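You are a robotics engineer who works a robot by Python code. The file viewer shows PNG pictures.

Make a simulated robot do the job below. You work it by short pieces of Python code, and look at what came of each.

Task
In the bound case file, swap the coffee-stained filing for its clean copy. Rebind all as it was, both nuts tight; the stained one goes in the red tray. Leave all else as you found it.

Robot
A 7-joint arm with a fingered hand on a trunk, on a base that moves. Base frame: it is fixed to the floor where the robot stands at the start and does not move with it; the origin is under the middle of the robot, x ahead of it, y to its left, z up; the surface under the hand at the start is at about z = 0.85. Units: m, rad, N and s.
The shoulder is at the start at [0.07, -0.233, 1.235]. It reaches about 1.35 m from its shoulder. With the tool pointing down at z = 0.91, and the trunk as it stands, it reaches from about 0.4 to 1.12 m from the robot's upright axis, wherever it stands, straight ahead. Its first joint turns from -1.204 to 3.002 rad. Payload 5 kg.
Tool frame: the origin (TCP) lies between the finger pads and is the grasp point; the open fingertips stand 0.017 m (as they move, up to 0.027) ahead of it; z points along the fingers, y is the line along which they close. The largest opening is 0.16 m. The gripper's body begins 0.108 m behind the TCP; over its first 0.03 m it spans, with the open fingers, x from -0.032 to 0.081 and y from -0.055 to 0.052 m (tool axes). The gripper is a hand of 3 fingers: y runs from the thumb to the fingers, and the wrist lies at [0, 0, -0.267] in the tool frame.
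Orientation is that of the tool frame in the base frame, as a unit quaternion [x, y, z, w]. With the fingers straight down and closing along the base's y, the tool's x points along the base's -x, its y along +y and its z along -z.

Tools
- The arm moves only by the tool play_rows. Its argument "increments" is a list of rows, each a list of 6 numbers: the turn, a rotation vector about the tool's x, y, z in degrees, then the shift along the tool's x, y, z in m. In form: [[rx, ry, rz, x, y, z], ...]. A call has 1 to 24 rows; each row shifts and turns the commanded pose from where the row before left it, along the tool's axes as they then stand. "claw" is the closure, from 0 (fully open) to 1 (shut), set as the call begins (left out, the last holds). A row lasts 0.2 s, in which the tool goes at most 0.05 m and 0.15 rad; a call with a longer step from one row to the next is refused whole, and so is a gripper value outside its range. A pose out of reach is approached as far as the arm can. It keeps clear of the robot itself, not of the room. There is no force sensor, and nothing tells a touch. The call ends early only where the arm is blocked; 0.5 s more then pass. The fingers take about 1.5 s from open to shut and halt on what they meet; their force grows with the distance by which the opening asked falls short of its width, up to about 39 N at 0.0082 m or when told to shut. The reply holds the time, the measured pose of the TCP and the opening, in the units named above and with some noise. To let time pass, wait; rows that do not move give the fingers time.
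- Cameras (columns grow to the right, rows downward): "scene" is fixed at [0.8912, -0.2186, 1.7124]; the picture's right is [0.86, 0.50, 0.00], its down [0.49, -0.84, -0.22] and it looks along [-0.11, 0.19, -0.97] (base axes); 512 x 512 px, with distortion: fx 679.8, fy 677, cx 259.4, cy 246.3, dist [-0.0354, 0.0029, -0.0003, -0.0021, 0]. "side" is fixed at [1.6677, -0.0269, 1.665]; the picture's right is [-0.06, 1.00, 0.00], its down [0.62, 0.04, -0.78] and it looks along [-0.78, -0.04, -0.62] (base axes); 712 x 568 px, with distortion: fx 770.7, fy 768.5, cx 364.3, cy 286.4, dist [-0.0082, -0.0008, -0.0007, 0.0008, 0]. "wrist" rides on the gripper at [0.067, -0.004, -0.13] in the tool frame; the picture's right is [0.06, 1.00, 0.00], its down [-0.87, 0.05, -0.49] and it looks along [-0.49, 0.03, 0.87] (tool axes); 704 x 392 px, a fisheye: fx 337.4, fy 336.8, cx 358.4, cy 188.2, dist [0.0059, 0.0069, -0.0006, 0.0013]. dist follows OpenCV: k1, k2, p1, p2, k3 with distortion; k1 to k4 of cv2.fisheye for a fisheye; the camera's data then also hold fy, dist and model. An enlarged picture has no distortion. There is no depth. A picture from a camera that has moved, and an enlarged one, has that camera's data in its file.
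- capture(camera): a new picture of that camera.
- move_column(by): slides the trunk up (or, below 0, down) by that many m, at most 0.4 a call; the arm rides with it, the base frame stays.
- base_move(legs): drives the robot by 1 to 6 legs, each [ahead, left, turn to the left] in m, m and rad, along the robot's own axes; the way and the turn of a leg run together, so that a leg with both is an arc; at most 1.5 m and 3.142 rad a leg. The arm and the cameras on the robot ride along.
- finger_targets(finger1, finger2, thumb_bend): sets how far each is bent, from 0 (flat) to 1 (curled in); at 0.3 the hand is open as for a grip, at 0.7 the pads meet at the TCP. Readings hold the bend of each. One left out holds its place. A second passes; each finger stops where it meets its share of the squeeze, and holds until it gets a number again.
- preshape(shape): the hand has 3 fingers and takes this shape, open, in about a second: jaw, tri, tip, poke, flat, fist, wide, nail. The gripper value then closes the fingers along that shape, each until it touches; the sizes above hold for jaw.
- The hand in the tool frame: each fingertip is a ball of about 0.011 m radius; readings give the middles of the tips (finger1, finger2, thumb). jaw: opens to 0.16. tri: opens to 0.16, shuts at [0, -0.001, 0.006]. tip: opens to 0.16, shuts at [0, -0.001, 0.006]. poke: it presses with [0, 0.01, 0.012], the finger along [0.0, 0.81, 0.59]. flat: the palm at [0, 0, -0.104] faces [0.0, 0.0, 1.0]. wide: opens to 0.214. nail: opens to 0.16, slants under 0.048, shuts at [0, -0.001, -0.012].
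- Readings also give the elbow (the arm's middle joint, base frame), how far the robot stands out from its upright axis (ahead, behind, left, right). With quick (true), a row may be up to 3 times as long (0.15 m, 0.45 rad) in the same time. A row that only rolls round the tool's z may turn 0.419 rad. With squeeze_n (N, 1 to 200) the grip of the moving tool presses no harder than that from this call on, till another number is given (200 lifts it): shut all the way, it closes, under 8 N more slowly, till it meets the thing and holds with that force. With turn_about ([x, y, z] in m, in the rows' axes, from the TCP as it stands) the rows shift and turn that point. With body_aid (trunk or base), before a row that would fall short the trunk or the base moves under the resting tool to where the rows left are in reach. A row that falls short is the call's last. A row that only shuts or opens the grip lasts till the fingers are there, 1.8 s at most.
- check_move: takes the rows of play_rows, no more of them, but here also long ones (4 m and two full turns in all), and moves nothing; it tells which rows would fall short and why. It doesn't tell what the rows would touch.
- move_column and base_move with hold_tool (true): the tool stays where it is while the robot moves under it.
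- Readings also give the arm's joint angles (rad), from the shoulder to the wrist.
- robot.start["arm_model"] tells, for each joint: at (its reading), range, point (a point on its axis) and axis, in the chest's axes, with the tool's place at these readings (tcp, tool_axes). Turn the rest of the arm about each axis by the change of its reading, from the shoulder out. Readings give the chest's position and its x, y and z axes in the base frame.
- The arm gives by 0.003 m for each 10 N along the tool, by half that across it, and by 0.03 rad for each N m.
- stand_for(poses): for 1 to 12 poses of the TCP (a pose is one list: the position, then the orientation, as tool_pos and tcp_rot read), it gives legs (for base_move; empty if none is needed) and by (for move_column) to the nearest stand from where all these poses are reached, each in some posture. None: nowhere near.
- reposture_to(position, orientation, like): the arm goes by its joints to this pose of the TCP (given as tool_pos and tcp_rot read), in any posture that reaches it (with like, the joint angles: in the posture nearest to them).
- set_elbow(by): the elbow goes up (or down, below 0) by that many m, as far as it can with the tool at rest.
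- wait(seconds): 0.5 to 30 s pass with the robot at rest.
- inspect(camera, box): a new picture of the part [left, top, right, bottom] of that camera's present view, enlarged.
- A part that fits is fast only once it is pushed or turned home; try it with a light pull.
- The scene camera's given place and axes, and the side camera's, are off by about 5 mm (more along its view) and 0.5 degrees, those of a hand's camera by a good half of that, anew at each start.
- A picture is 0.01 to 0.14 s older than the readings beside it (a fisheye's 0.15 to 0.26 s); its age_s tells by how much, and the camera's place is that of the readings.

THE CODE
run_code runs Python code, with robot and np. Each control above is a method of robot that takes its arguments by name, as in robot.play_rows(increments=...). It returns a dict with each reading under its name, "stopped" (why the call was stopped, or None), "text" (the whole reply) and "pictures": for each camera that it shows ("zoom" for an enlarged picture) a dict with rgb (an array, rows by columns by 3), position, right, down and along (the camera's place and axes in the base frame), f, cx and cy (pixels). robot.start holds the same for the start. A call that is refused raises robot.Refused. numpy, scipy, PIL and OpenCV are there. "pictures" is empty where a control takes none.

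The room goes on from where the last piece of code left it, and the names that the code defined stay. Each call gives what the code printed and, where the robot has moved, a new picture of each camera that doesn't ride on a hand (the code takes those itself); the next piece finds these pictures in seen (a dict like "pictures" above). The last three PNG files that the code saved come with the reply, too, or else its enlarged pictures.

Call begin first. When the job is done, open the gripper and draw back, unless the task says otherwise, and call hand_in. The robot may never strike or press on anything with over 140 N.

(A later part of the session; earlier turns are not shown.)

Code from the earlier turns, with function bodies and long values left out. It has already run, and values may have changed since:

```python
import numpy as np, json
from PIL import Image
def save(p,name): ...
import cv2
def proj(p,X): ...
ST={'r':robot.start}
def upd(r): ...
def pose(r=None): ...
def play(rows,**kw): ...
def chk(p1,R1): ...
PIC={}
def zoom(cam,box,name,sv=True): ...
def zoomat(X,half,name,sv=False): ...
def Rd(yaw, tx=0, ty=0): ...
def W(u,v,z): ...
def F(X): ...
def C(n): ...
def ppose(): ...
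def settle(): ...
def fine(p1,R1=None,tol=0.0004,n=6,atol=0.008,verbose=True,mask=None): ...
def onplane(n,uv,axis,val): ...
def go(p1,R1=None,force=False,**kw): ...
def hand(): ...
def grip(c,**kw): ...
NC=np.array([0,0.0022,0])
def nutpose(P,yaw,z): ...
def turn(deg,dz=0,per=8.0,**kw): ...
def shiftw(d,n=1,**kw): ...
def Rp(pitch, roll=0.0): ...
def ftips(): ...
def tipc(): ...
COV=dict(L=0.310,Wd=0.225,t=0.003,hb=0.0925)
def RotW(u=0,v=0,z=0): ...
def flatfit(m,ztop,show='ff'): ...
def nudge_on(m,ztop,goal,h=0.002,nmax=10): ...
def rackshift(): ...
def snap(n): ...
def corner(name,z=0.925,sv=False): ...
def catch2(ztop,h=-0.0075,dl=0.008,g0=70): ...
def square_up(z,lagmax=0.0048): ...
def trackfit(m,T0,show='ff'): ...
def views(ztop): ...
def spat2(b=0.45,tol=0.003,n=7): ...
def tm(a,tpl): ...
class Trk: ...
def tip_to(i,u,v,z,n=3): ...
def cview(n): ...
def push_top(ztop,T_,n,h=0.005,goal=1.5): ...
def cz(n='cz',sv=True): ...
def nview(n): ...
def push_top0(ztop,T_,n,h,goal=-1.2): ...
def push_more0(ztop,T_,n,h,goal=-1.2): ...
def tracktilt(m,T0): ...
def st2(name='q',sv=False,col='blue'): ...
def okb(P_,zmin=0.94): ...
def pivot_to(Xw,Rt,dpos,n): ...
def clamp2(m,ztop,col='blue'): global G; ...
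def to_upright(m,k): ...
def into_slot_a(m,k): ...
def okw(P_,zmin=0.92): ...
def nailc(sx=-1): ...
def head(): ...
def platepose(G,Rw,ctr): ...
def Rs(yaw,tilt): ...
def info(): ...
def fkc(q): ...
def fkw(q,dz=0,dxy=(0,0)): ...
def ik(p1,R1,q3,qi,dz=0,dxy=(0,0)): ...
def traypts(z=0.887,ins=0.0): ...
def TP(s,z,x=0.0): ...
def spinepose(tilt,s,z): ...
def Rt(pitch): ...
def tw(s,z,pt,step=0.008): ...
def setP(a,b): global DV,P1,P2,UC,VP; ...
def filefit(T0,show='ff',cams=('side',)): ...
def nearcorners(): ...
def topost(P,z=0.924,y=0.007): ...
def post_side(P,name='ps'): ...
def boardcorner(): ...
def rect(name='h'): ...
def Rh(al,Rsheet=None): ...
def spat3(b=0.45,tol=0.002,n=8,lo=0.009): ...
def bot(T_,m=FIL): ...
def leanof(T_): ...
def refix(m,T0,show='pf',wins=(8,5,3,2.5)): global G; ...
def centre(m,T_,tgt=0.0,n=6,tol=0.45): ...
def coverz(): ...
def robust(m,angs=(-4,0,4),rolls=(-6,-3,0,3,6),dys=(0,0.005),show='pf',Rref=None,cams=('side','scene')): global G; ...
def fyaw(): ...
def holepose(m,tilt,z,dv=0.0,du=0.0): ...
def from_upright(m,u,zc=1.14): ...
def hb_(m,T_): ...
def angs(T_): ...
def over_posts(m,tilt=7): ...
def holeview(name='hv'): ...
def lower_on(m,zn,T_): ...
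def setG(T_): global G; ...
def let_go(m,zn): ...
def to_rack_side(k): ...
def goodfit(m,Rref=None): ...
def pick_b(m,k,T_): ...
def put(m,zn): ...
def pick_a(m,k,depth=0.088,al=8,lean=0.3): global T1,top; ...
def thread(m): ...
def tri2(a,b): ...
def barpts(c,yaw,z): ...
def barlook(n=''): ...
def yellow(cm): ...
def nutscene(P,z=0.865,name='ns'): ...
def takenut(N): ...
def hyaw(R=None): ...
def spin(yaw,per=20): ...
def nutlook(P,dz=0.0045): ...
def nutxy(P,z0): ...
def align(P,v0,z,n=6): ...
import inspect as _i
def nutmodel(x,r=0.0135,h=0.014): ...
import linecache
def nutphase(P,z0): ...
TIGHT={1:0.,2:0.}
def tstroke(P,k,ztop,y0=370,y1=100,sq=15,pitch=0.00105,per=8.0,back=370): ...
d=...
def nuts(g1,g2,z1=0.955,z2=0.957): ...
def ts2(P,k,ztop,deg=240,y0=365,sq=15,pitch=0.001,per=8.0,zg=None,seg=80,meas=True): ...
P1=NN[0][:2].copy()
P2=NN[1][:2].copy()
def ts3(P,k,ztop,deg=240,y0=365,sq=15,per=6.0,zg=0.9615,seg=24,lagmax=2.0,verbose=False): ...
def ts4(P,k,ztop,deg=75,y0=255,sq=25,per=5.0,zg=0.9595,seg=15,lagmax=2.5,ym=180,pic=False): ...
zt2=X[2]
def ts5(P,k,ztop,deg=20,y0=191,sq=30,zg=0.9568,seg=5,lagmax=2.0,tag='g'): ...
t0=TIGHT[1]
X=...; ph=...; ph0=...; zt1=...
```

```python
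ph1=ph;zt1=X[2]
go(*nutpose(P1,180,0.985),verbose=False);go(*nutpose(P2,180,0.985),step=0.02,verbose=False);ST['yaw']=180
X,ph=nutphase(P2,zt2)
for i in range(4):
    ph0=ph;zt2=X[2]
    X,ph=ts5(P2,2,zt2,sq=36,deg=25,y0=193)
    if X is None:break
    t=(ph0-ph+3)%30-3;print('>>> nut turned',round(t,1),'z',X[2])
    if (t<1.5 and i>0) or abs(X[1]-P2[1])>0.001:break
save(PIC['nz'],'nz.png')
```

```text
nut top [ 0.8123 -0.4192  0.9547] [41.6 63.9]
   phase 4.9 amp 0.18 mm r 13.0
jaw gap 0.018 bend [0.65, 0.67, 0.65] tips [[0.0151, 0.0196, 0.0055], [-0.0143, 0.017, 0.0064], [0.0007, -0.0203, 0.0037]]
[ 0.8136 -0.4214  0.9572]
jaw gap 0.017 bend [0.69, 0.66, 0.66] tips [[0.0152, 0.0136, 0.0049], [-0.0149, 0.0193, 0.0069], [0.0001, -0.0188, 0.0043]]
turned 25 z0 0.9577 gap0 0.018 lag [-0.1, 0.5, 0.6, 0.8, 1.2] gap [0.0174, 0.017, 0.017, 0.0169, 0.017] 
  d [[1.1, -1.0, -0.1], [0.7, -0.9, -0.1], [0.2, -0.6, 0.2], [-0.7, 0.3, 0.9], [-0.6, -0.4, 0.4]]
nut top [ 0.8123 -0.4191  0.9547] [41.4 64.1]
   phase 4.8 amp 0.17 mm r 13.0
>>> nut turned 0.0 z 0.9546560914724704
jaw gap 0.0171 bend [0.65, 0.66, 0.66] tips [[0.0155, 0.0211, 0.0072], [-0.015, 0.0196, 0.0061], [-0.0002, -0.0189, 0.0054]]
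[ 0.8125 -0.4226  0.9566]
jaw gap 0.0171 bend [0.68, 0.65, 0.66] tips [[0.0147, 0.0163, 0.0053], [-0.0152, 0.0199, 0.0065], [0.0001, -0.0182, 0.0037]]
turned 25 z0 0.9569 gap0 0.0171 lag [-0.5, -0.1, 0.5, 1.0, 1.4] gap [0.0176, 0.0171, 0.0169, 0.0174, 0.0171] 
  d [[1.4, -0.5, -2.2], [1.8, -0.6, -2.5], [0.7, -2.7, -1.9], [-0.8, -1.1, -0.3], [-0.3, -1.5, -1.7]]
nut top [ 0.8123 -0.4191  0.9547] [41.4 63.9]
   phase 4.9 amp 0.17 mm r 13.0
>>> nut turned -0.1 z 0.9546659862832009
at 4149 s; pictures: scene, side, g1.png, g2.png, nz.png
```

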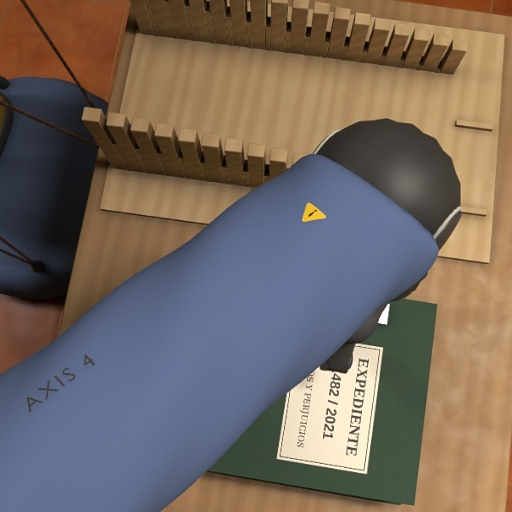

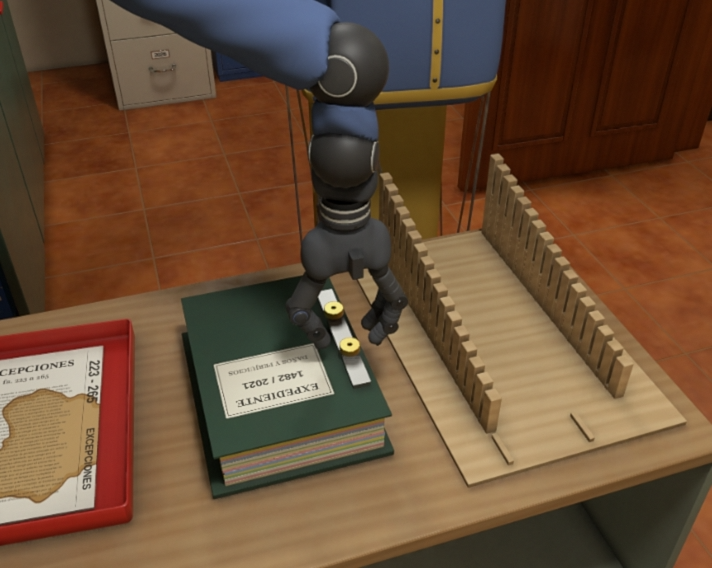

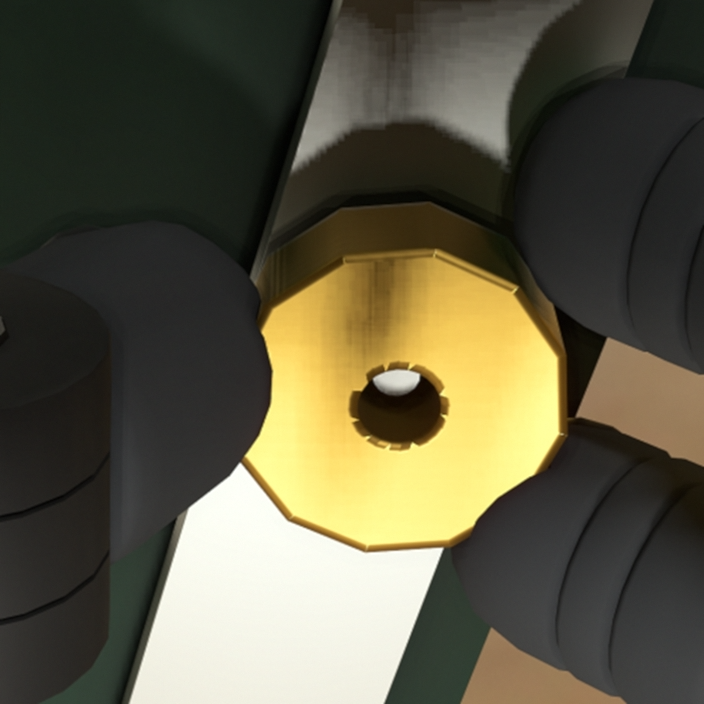

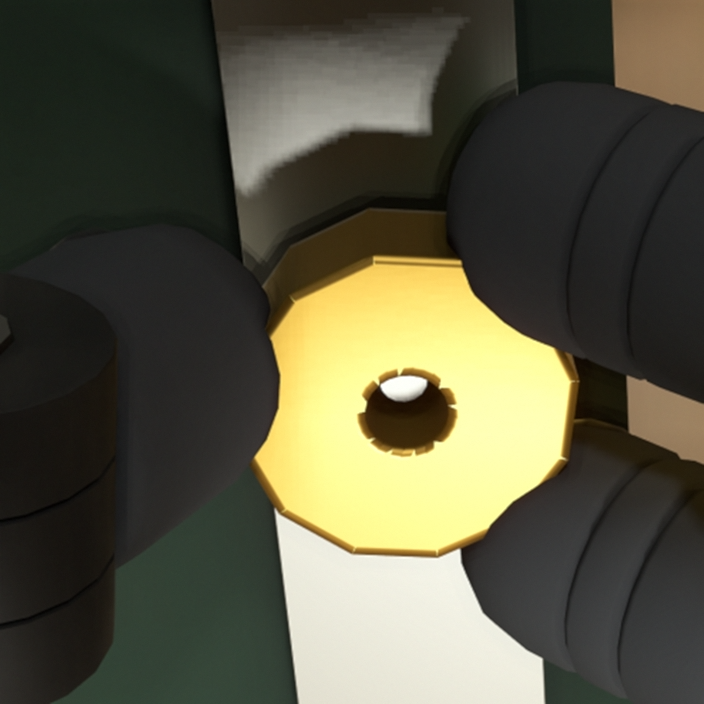

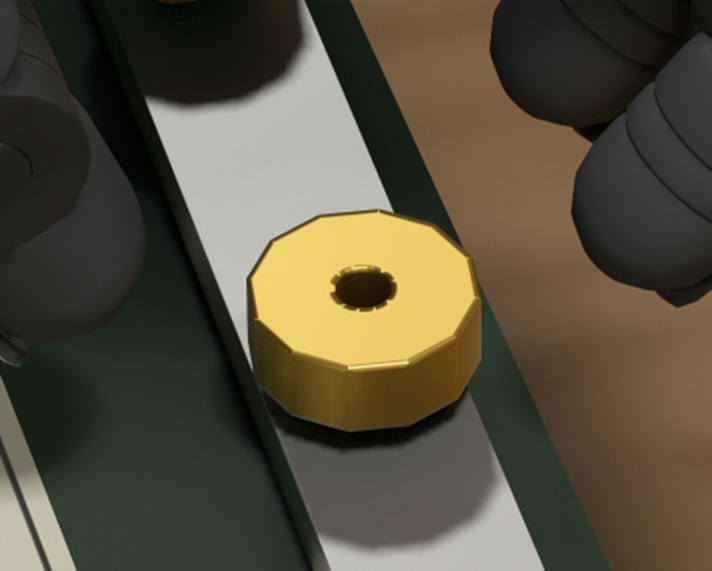

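```python
go(*nutpose(P2,180,0.985),verbose=False);go(*nutpose(P1,180,0.985),step=0.02,verbose=False);ST['yaw']=180
X,ph=nutphase(P1,zt1)
for i in range(3):
    ph0=ph;zt1=X[2]
    X,ph=ts5(P1,1,zt1,sq=36,deg=25,y0=193)
    if X is None:break
    t=(ph0-ph+3)%30-3;print('>>> nut turned',round(t,1),'z',X[2])
    if t<1.5 or abs(X[1]-P1[1])>0.001:break
shiftw([0,0,0.04],4)
go(W(0.60,-0.68,1.06),Rd(180))
NN=nuts(P1,P2,0.9547,0.9547);print(NN)
im=np.hstack([np.asarray(C('S0')['rgb']),np.asarray(robot.capture(camera='scene')['pictures']['scene']['rgb'])]);Image.fromarray(im).save('cmp.png')
print(COV)
```

```text
nut top [ 0.7325 -0.4178  0.9547] [36.7 60.8]
   phase 7.4 amp 0.17 mm r 13.0
jaw gap 0.0194 bend [0.65, 0.66, 0.66] tips [[0.0149, 0.0216, 0.006], [-0.0146, 0.0188, 0.0043], [-0.0002, -0.0174, 0.004]]
[ 0.7333 -0.4219  0.9577]
jaw gap 0.0182 bend [0.68, 0.65, 0.66] tips [[0.015, 0.0154, 0.0048], [-0.0155, 0.0203, 0.0056], [0.0003, -0.0183, 0.0037]]
turned 25 z0 0.9569 gap0 0.0194 lag [-0.1, 0.5, 0.7, 1.0, 1.3] gap [0.0183, 0.0179, 0.0177, 0.0178, 0.0182] 
  d [[0.9, -3.0, -0.7], [0.2, -0.5, -0.6], [0.2, -0.9, -1.1], [-0.9, -1.1, -0.7], [-1.6, -0.4, 1.0]]
nut top [ 0.7325 -0.4179  0.9548] [36.8 60.9]
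   phase 5.8 amp 0.17 mm r 13.0
>>> nut turned 1.6 z 0.954755706602578
jaw gap 0.0201 bend [0.65, 0.67, 0.65] tips [[0.0147, 0.02, 0.006], [-0.0152, 0.0171, 0.0047], [0.0004, -0.0201, 0.0043]]
[ 0.7346 -0.4192  0.9554]
jaw gap 0.0185 bend [0.68, 0.66, 0.65] tips [[0.0148, 0.015, 0.0047], [-0.0151, 0.0194, 0.0062], [0.0002, -0.0186, 0.0032]]
turned 25 z0 0.9561 gap0 0.0201 lag [0.0, 0.2, 0.5, 0.7, 1.3] gap [0.0196, 0.0192, 0.0187, 0.0186, 0.0185] 
  d [[2.3, 1.0, -1.6], [2.4, 0.7, -1.6], [1.7, 0.6, -1.2], [-0.6, 0.6, -1.3], [-1.4, 0.9, -0.1]]
nut top [ 0.7325 -0.4178  0.9548] [36.8 60.8]
   phase 5.6 amp 0.17 mm r 13.0
>>> nut turned 0.1 z 0.9547687009035664
t 4199.3 at [ 0.5998 -0.6829  1.0607] err [ 0.2  2.9 -0.7] deg [-0.09  0.13  0.13] q [2.288, 1.213, -2.232, 2.128, -1.464, 0.204, 0.674] gap 0.0488
nut top [ 0.7323 -0.4178  0.9546] [36.4 60.9]
nut top [ 0.7323 -0.4178  0.9546] [36.6 60.8]
scene [ 0.7323 -0.4179  0.9546] [243. 253.] side [ 0.7323 -0.4178  0.9546]
nut top [ 0.8121 -0.419   0.9545] [41.1 63.8]
nut top [ 0.8122 -0.419   0.9545] [41.  63.9]
scene [ 0.8122 -0.4193  0.9545] [244. 254.] side [ 0.8122 -0.419   0.9545]
[array([ 0.7323, -0.4179,  0.9546]), array([ 0.8122, -0.4193,  0.9545])]
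{'L': 0.31, 'Wd': 0.225, 't': 0.003, 'hb': 0.0925}
at 4199 s; pictures: scene, side, g2.png, ns.png, cmp.png
```

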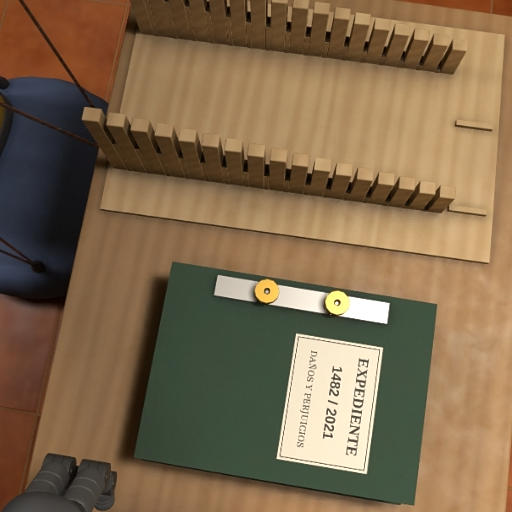

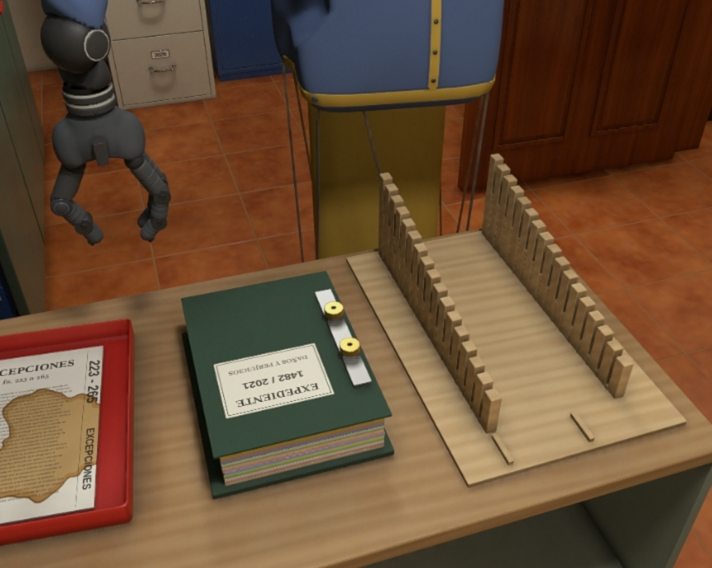

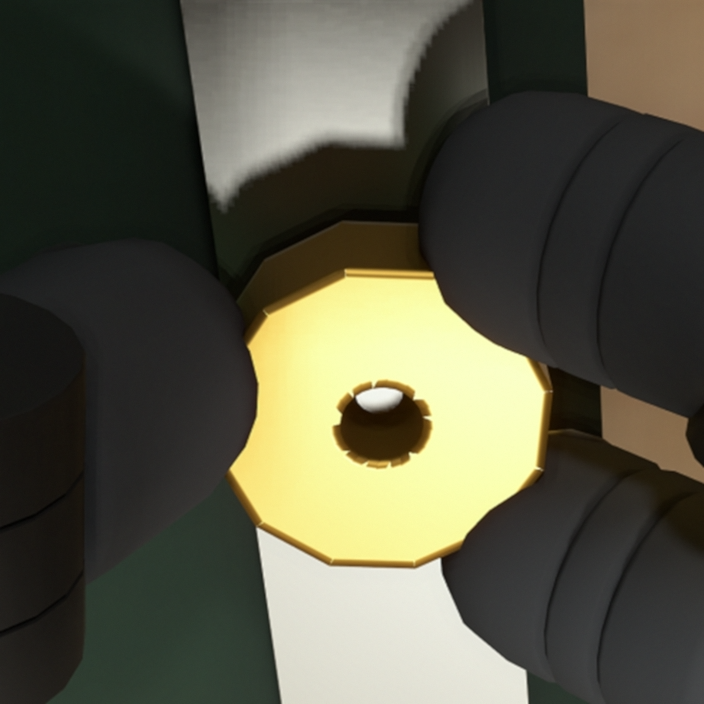

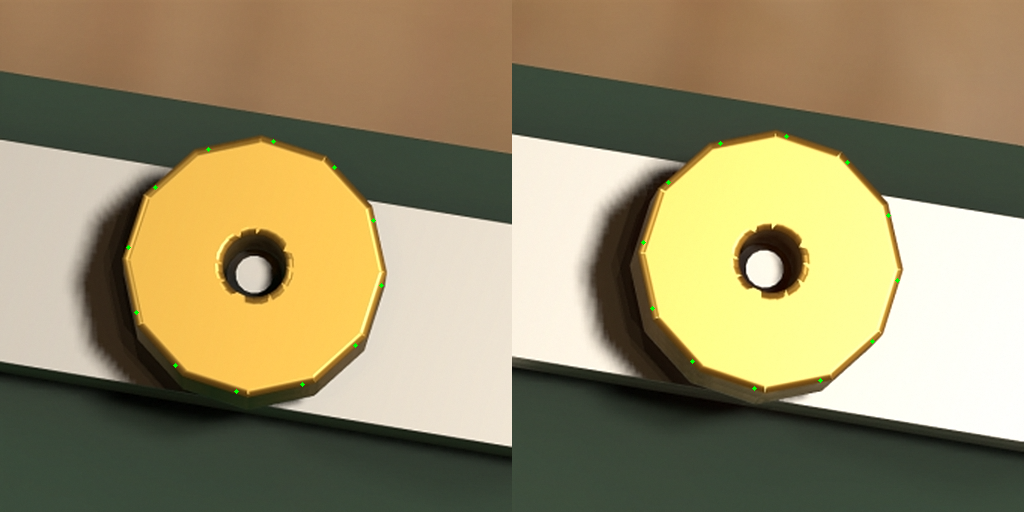

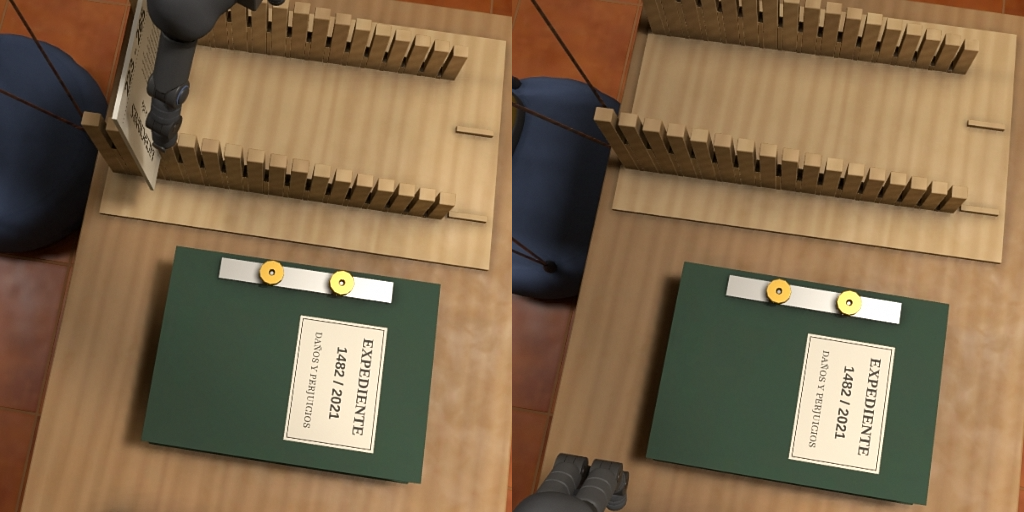

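```python
hits=[]
for n in range(1,280):
    s=''.join(linecache.getlines('code%d'%n))
    if 'setposts(' in s or 'posts(' in s: hits.append(n)
print(hits)
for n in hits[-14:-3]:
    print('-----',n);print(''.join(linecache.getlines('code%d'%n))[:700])
```

```text
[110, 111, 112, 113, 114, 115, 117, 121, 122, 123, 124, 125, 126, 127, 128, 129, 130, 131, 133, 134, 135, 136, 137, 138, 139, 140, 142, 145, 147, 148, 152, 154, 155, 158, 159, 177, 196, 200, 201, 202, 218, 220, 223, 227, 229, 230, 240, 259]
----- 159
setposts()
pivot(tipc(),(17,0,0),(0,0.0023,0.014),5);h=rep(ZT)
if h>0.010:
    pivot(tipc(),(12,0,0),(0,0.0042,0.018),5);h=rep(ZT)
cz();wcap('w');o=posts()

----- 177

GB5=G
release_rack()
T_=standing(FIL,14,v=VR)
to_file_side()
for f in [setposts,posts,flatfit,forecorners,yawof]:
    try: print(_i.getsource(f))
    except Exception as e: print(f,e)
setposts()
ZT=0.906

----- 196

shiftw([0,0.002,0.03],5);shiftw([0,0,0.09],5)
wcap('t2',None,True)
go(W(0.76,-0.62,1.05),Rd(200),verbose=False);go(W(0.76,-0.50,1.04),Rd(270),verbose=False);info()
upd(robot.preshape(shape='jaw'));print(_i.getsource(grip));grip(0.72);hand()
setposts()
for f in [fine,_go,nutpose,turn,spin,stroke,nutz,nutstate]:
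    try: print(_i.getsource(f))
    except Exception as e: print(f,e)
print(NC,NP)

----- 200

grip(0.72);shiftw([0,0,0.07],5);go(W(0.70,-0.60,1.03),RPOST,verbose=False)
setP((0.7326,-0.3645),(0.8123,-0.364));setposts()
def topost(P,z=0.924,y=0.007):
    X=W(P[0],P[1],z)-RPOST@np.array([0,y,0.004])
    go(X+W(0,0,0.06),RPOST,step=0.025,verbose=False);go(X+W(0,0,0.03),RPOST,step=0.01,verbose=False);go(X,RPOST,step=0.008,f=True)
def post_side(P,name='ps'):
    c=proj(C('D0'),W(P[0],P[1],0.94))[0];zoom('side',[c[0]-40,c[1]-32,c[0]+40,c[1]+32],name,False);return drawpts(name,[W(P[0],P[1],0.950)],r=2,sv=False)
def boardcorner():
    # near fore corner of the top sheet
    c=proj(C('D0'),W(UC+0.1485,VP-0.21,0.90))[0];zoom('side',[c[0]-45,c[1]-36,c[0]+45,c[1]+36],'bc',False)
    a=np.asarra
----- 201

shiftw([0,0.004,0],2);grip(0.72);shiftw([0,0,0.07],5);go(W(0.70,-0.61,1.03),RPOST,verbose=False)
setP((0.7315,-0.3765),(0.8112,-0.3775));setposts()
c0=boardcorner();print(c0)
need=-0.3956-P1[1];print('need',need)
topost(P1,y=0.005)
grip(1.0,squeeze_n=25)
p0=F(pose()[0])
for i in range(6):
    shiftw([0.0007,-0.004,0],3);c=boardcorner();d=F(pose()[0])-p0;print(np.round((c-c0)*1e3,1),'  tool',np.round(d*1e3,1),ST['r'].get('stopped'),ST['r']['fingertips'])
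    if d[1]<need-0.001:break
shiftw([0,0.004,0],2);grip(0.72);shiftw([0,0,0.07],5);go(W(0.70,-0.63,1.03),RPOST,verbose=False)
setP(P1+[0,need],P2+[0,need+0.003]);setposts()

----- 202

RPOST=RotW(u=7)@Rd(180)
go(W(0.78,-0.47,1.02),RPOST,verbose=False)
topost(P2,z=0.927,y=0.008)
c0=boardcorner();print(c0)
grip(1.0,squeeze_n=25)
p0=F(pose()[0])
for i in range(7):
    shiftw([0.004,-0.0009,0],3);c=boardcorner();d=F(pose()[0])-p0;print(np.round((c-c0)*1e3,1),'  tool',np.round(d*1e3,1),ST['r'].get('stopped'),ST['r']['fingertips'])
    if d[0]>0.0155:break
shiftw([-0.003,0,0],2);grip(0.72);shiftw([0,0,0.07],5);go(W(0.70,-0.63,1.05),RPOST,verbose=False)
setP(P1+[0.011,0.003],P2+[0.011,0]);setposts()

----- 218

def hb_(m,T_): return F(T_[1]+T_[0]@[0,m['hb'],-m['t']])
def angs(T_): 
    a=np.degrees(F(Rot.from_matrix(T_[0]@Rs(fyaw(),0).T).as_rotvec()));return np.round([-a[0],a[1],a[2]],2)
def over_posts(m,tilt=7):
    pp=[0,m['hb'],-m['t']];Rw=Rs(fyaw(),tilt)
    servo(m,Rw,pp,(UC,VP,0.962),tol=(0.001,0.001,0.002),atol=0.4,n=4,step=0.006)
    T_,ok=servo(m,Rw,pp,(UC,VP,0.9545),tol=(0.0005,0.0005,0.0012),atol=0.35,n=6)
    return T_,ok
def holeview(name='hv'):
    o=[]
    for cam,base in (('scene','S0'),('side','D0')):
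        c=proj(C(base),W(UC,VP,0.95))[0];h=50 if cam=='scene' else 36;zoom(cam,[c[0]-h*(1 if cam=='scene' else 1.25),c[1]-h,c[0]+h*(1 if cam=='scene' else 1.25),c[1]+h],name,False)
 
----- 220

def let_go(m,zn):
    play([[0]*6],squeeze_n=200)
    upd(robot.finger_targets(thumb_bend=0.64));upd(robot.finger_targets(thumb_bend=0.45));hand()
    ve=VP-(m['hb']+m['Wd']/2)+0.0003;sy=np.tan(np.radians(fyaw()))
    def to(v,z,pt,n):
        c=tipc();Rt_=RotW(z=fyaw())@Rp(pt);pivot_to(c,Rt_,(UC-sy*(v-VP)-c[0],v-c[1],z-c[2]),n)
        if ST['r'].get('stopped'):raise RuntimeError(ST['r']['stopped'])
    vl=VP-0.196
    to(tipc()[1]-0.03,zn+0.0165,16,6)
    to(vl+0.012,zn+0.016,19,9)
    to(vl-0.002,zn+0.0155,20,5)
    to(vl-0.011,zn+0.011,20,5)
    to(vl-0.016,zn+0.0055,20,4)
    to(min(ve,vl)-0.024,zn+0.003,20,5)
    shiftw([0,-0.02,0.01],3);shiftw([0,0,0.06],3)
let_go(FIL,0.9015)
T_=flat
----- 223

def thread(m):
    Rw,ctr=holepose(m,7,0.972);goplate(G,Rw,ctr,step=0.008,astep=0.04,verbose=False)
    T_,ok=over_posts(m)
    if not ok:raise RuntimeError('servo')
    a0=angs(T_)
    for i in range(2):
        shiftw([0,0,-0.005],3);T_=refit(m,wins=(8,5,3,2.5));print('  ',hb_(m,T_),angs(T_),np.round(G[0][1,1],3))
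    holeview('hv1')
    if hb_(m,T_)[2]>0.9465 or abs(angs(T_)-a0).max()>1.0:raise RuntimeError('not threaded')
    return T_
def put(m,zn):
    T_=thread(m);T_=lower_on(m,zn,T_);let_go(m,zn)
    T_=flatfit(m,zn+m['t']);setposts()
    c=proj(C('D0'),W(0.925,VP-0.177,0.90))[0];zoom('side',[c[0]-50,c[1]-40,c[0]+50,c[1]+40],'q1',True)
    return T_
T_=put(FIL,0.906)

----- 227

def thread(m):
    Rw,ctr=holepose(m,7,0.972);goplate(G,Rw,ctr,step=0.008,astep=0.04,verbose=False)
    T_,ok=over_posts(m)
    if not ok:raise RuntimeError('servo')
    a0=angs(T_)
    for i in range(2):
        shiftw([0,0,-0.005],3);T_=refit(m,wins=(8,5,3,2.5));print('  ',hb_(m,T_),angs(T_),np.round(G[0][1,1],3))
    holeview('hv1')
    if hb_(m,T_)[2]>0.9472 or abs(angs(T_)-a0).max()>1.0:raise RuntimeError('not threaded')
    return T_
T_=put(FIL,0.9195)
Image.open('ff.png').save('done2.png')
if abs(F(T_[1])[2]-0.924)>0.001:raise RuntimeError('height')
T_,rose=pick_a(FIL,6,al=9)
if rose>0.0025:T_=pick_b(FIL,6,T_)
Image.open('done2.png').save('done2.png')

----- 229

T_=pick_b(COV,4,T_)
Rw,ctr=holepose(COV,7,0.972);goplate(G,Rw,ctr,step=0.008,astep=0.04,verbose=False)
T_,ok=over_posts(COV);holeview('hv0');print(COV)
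at 4199 s; pictures: none, as the robot has not moved
```

```python
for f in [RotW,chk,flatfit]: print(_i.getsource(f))
P1=NN[0][:2].copy();P2=NN[1][:2].copy();UC=(P1[0]+P2[0])/2;VP=(P1[1]+P2[1])/2
T_=flatfit(COV,0.932);print(F(T_[1]))
s=robot.capture(camera='scene')['pictures']['scene'];PIC['s9']=s
print('cover corners now',[onplane('s9',c,2,0.932) for c in [(173,263),(437,304),(135,458),(402,501)]])
print('start',[onplane('S0',c,2,0.932) for c in [(177,247),(441,285),(143,442),(409,481)]])
d=robot.capture(camera='side')['pictures']['side'];PIC['d9']=d
print('tray rim',[onplane('d9',c,2,0.885) for c in [(131,321),(130,515)]])
for yaw in (270,90,180):
  for t in (30,45):
    R=RotW(u=t)@Rd(yaw);print(yaw,t,F(R[:,2]),F(R[:,0]),chk(W(0.775,-0.65,0.895),R)[:150])
```

```text
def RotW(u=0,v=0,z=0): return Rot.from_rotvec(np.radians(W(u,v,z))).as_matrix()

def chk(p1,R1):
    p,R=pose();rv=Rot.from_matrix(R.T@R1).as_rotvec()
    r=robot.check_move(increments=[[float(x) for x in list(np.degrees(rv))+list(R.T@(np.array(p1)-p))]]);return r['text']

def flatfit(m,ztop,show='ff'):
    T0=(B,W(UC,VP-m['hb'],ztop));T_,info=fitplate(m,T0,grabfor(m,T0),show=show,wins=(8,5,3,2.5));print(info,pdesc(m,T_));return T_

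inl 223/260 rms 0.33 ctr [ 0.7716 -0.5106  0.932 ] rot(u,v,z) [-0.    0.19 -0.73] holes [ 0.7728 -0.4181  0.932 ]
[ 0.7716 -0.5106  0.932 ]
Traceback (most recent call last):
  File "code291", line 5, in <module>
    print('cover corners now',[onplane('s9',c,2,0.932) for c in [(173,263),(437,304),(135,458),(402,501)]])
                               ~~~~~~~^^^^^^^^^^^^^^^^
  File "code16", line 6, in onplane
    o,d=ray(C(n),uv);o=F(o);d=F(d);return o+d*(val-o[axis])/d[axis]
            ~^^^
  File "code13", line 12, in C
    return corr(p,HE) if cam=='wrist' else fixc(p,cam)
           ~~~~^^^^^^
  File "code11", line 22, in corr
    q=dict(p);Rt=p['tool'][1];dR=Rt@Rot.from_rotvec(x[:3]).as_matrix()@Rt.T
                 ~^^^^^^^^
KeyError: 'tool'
at 4199 s; pictures: ff.png
```

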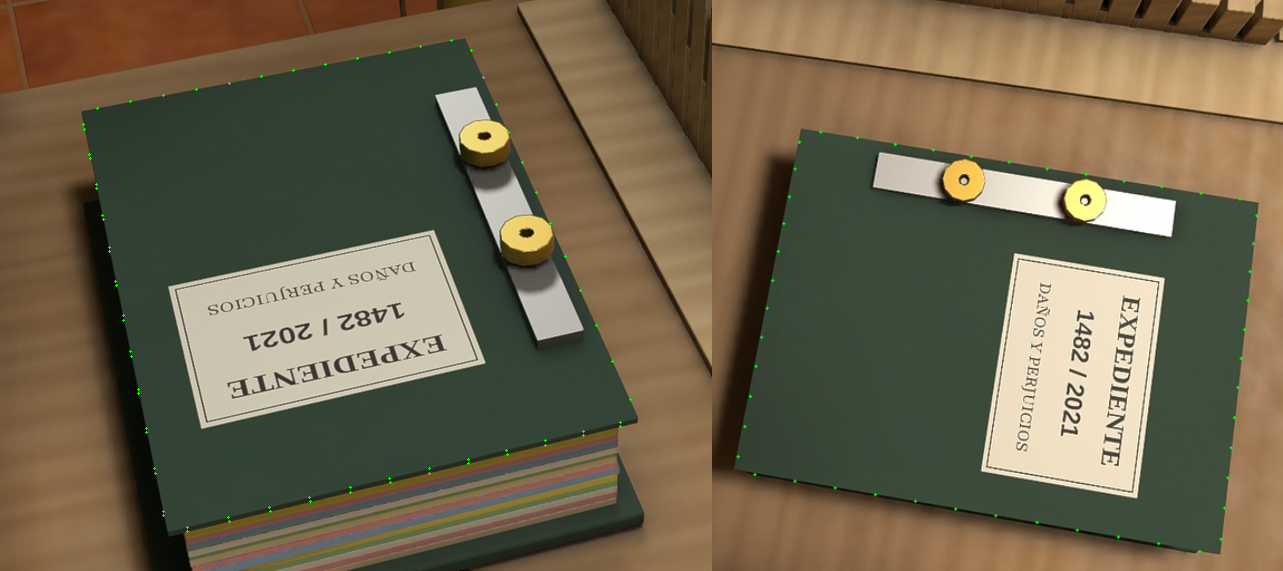

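```python
print('cover corners now',[onplane('S0',c,2,0.932) for c in [(173,263),(437,304),(135,458),(402,501)]])
print('start',[onplane('S0',c,2,0.932) for c in [(177,247),(441,285),(143,442),(409,481)]])
print('tray rim',[onplane('D0',c,2,0.885) for c in [(131,321),(130,515)]])
for yaw in (270,90,180):
  for t in (30,45):
    R=RotW(u=t)@Rd(yaw);print(yaw,t,F(R[:,2]),F(R[:,0]),chk(W(0.775,-0.65,0.895),R)[:150])
```

```text
cover corners now [array([ 0.6187, -0.398 ,  0.932 ]), array([ 0.9283, -0.4006,  0.932 ]), array([ 0.6159, -0.6208,  0.932 ]), array([ 0.9119, -0.6223,  0.932 ])]
start [array([ 0.62  , -0.3784,  0.932 ]), array([ 0.9308, -0.3777,  0.932 ]), array([ 0.6215, -0.6026,  0.932 ]), array([ 0.9171, -0.6003,  0.932 ])]
tray rim [array([ 0.5871, -0.6992,  0.885 ]), array([ 0.9408, -0.7318,  0.885 ])]
270 30 [-0.     0.5   -0.866] [-0.    -0.866 -0.5  ] every row is in reach
fingertips at the last pose, as now bent (base frame): [[0.932, -0.337, 0.881], [0.921, -0.313, 0.896], [0.992, -0.299, 0.89]]
270 45 [ 0.      0.7071 -0.7071] [-0.     -0.7071 -0.7071] every row is in reach
fingertips at the last pose, as now bent (base frame): [[0.931, -0.333, 0.879], [0.922, -0.314, 0.9], [0.992, -0.298, 0.891]]
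90 30 [-0.     0.5   -0.866] [0.    0.866 0.5  ] every row is in reach
fingertips at the last pose, as now bent (base frame): [[0.985, -0.287, 0.896], [0.996, -0.311, 0.881], [0.926, -0.326, 0.89]]
90 45 [ 0.      0.7071 -0.7071] [0.     0.7071 0.7071] every row is in reach
fingertips at the last pose, as now bent (base frame): [[0.986, -0.288, 0.9], [0.995, -0.307, 0.879], [0.925, -0.325, 0.891]]
180 30 [-0.     0.5   -0.866] [-1.  0.  0.] every row is in reach
fingertips at the last pose, as now bent (base frame): [[0.934, -0.29, 0.905], [0.961, -0.278, 0.906], [0.971, -0.342, 0.872]]
180 45 [ 0.      0.7071 -0.7071] [-1.  0.  0.] every row is in reach
fingertips at the last pose, as now bent (base frame): [[0.935, -0.294, 0.913], [0.963, -0.282, 0.914], [0.968, -0.336, 0.866]]
at 4199 s; pictures: scene, side
```

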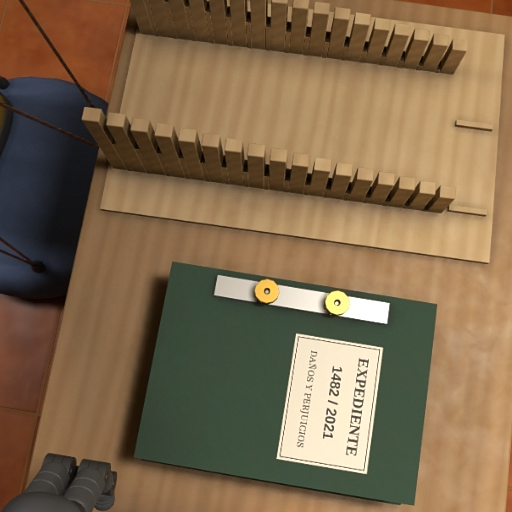

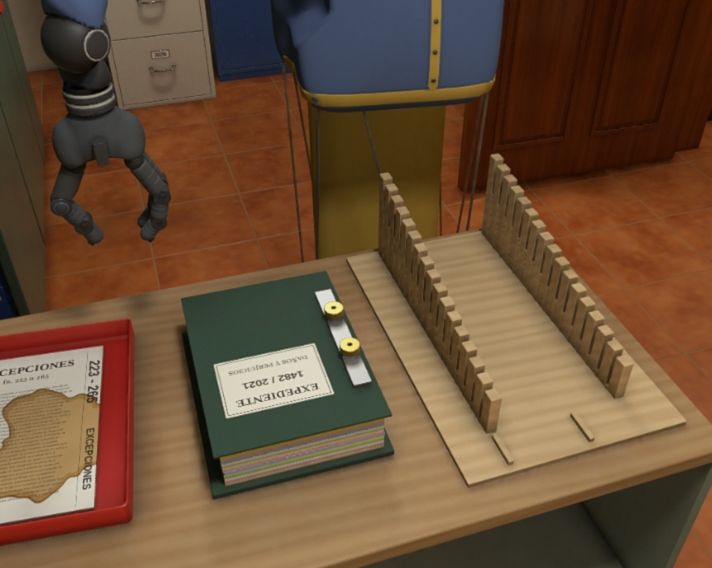

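```python
go(W(0.72,-0.62,1.10),Rd(225),verbose=False);go(W(0.76,-0.60,1.10),Rd(300),verbose=False);go(W(0.7745,-0.61,1.08),Rd(360),verbose=False)
go(W(0.7745,-0.62,1.05),Rp(55),verbose=False);info()
play([[0]*6],squeeze_n=200)
upd(robot.finger_targets(finger1=0.64,finger2=0.64,thumb_bend=0.3));settle();hand()
def tipgo(t,R,**kw):
    off=np.array(ST['r']['fingertips'][:2]).mean(0);return go(W(*t)-R@off,R,**kw)
RP=Rp(55)
tipgo((0.776,-0.643,0.96),RP,step=0.02,f=True);print(tipc(),ftips())
zoom('side',[60,230,330,500],'g3')
```

```text
t 4201.7 at [ 0.7205 -0.6141  1.0985] err [-0.5 -5.9  1.5] deg [ 0.25 -0.07 -0.31] q [2.229, 0.935, -2.194, 1.953, -1.372, 0.311, -0.037] gap 0.0488
tool [ 0.7735 -0.6222  1.049 ] q [2.023, 1.052, -2.175, 1.644, -1.059, 0.756, -2.63] elbow [ 0.3307 -0.8584  1.4473] gap 0.0488
fingers gap 0.1 bend [0.64, 0.64, 0.31] tips [[0.0151, 0.0222, 0.0069], [-0.0155, 0.0235, 0.0056], [-0.0004, -0.0908, 0.0046]]
t 4219.4 at [ 0.7761 -0.6285  0.9785] err [ 0.1  0.7 -0.3] deg [0.02 0.15 0.08] n 5 q [1.927, 1.047, -2.194, 1.618, -0.97, 0.71, -2.648] gap 0.1035
[ 0.7759 -0.6437  0.9603] [[ 0.7912 -0.6428  0.9602]
 [ 0.7606 -0.6445  0.9604]
 [ 0.776  -0.5489  1.0298]]
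at 4219 s; pictures: scene, side, g3.png
```

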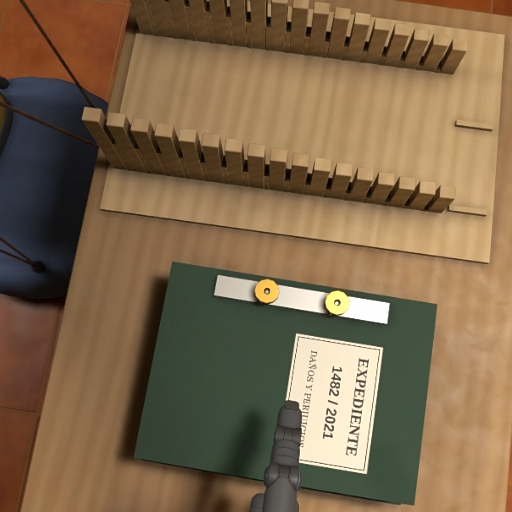

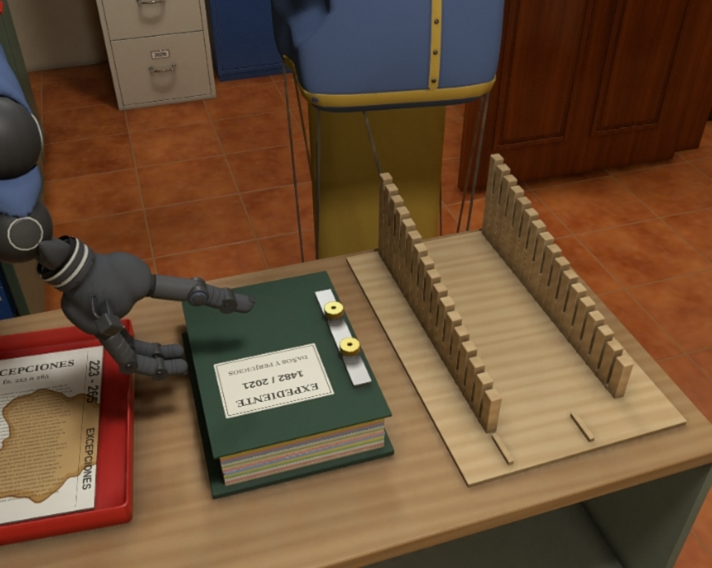

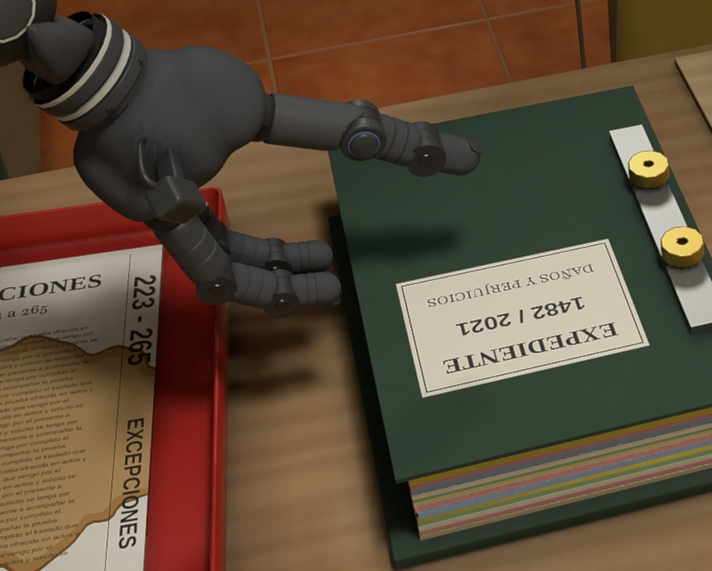

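```python
def nutsq():
    out=[]
    for g in (P1,P2):
        c=proj(C('S0'),W(g[0],g[1],0.9546))[0];zoom('scene',[c[0]-24,c[1]-24,c[0]+24,c[1]+24],'ns',False);cm=C('ns')
        a=np.asarray(cm['rgb']).astype(float);m=((a[...,0]>170)&(a[...,0]-a[...,2]>70)).astype(np.uint8)
        m=cv2.morphologyEx(m,cv2.MORPH_OPEN,np.ones((5,5),np.uint8));cs,h=cv2.findContours(m,cv2.RETR_EXTERNAL,cv2.CHAIN_APPROX_NONE)
        cc=max([c_ for c_ in cs if cv2.pointPolygonTest(c_,(256,256),False)>0] or cs,key=cv2.contourArea)
        X=onplane('ns',cv2.fitEllipse(cc)[0],2,0.9546);g[:]=X[:2]
    print('nuts',P1,P2,'yaw %.2f'%np.degrees(np.arctan2(*(P2-P1)[::-1])),'tip',tipc(),ST['r']['bend'])
tipgo((0.777,-0.641,0.905),RP,step=0.008,f=True);nutsq()
shiftw([0,0.012,0],4);nutsq()
for i in range(10):
    r=shiftw([0,0.004,0],3);nutsq()
    if r.get('stopped') or (P1[1]+P2[1])/2>-0.3985:break
    if i>=4 and (P1[1]+P2[1])/2<-0.417:print('not moving');break
zoom('side',[60,230,420,520],'g3')
```

```text
t 4228.2 at [ 0.7773 -0.6249  0.9217] err [-0.1 -1.   1.5] deg [-0.01  0.19  0.02] n 5 q [1.836, 1.033, -2.187, 1.595, -0.906, 0.677, -2.656] gap 0.1035
nuts [ 0.7323 -0.4179] [ 0.8122 -0.4193] yaw -0.98 tip [ 0.7771 -0.64    0.9035] [0.64, 0.64, 0.3]
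nuts [ 0.7323 -0.4179] [ 0.8121 -0.4193] yaw -0.98 tip [ 0.7761 -0.6282  0.9036] [0.64, 0.64, 0.3]
nuts [ 0.7323 -0.4179] [ 0.8122 -0.4193] yaw -0.98 tip [ 0.7757 -0.6257  0.9039] [0.63, 0.64, 0.3]
nuts [ 0.7323 -0.4179] [ 0.8121 -0.4193] yaw -0.98 tip [ 0.7771 -0.6226  0.9052] [0.63, 0.63, 0.3]
nuts [ 0.7323 -0.4179] [ 0.8121 -0.4193] yaw -0.97 tip [ 0.776  -0.6238  0.9043] [0.61, 0.62, 0.3]
nuts [ 0.7322 -0.4165] [ 0.812  -0.4167] yaw -0.18 tip [ 0.777  -0.6231  0.9039] [0.64, 0.62, 0.3]
nuts [ 0.7322 -0.4156] [ 0.812  -0.4167] yaw -0.80 tip [ 0.777  -0.6203  0.9041] [0.6, 0.61, 0.3]
nuts [ 0.7322 -0.4155] [ 0.812  -0.4166] yaw -0.81 tip [ 0.7778 -0.6201  0.903 ] [0.6, 0.6, 0.3]
nuts [ 0.7313 -0.3982] [ 0.8113 -0.3983] yaw -0.11 tip [ 0.7767 -0.6018  0.9094] [0.69, 0.64, 0.3]
at 4244 s; pictures: scene, side, g3.png
```

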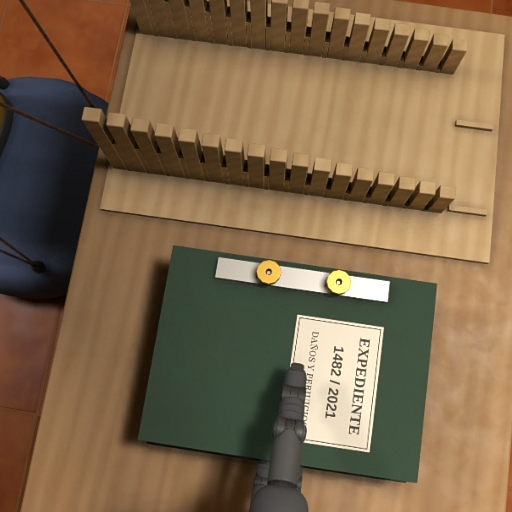

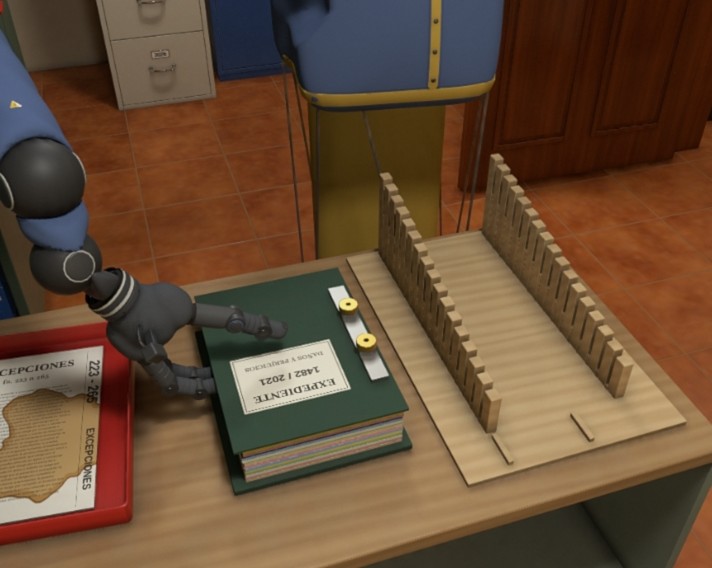

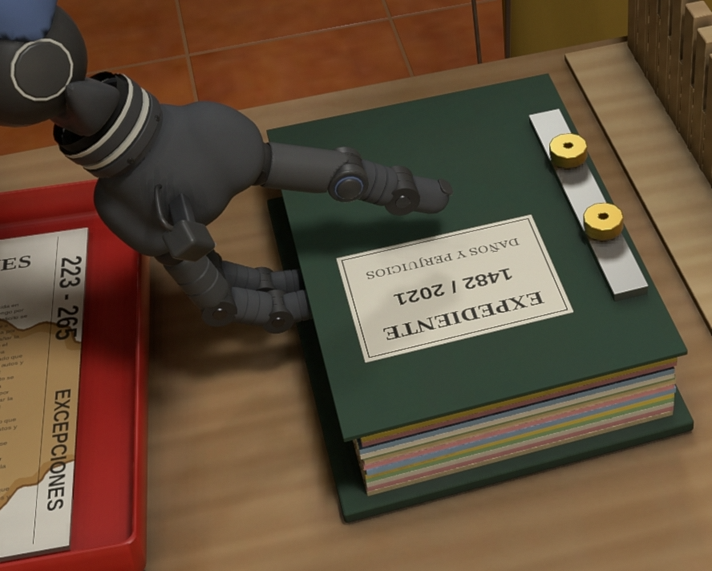

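```python
shiftw([0,-0.012,-0.002],6);nutsq()
shiftw([0,-0.016,0],4);nutsq()
shiftw([0,0,0.08],6)
go(W(0.7745,-0.62,1.06),Rp(55),verbose=False)
upd(robot.preshape(shape='jaw'));grip(0.3)
go(W(0.7745,-0.61,1.10),Rd(350),verbose=False);go(W(0.76,-0.60,1.10),Rd(300),verbose=False);go(W(0.72,-0.62,1.10),Rd(225),verbose=False);go(W(0.60,-0.68,1.10),Rd(180))
NN=nuts(P1,P2,0.9546,0.9546);print(NN);UC=(P1[0]+P2[0])/2;VP=(P1[1]+P2[1])/2
T_=flatfit(COV,0.932)
print(nutphase(P1,0.9546),nutphase(P2,0.9546))
zoom('side',[215,385,435,505],'g3')
```

```text
nuts [ 0.7312 -0.3944] [ 0.811  -0.3939] yaw 0.38 tip [ 0.7771 -0.6075  0.9092] [0.72, 0.64, 0.3]
nuts [ 0.7312 -0.3944] [ 0.811  -0.3939] yaw 0.38 tip [ 0.7774 -0.6238  0.9076] [0.72, 0.64, 0.3]
jaw gap 0.1107 bend [0.42, 0.42, 0.43] tips [[0.0149, 0.0664, 0.0062], [-0.0158, 0.0662, 0.0059], [0.0005, -0.0678, 0.0048]]
t 4268.4 at [ 0.5991 -0.6793  1.1012] err [ 0.9 -0.7 -1.2] deg [ 0.34 -0.06  0.26] q [2.433, 1.171, -2.328, 2.133, -1.464, 0.276, 0.689] gap 0.1108
nut top [ 0.7312 -0.3942  0.9545] [35.7 60.5]
nut top [ 0.7312 -0.3942  0.9545] [35.7 60.6]
scene [ 0.7312 -0.3944  0.9545] [240. 252.] side [ 0.7312 -0.3942  0.9545]
nut top [ 0.811  -0.3936  0.9546] [39.7 63.8]
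nut top [ 0.811  -0.3936  0.9546] [39.7 63.8]
scene [ 0.811  -0.3939  0.9546] [240. 254.] side [ 0.811  -0.3936  0.9546]
[array([ 0.7312, -0.3944,  0.9545]), array([ 0.811 , -0.3939,  0.9546])]
inl 225/259 rms 0.41 ctr [ 0.7706 -0.487   0.9319] rot(u,v,z) [-0.04  0.21 -0.03] holes [ 0.7707 -0.3945  0.9319]
nut top [ 0.7312 -0.3942  0.9545] [35.7 60.6]
   phase 7.1 amp 0.17 mm r 13.0
nut top [ 0.811  -0.3936  0.9546] [39.7 63.9]
   phase 6.4 amp 0.17 mm r 13.0
(array([ 0.7312, -0.3942,  0.9545]), np.float64(7.121877638110778)) (array([ 0.811 , -0.3936,  0.9546]), np.float64(6.444748597243464))
at 4268 s; pictures: scene, side, ns.png, ff.png, g3.png
```

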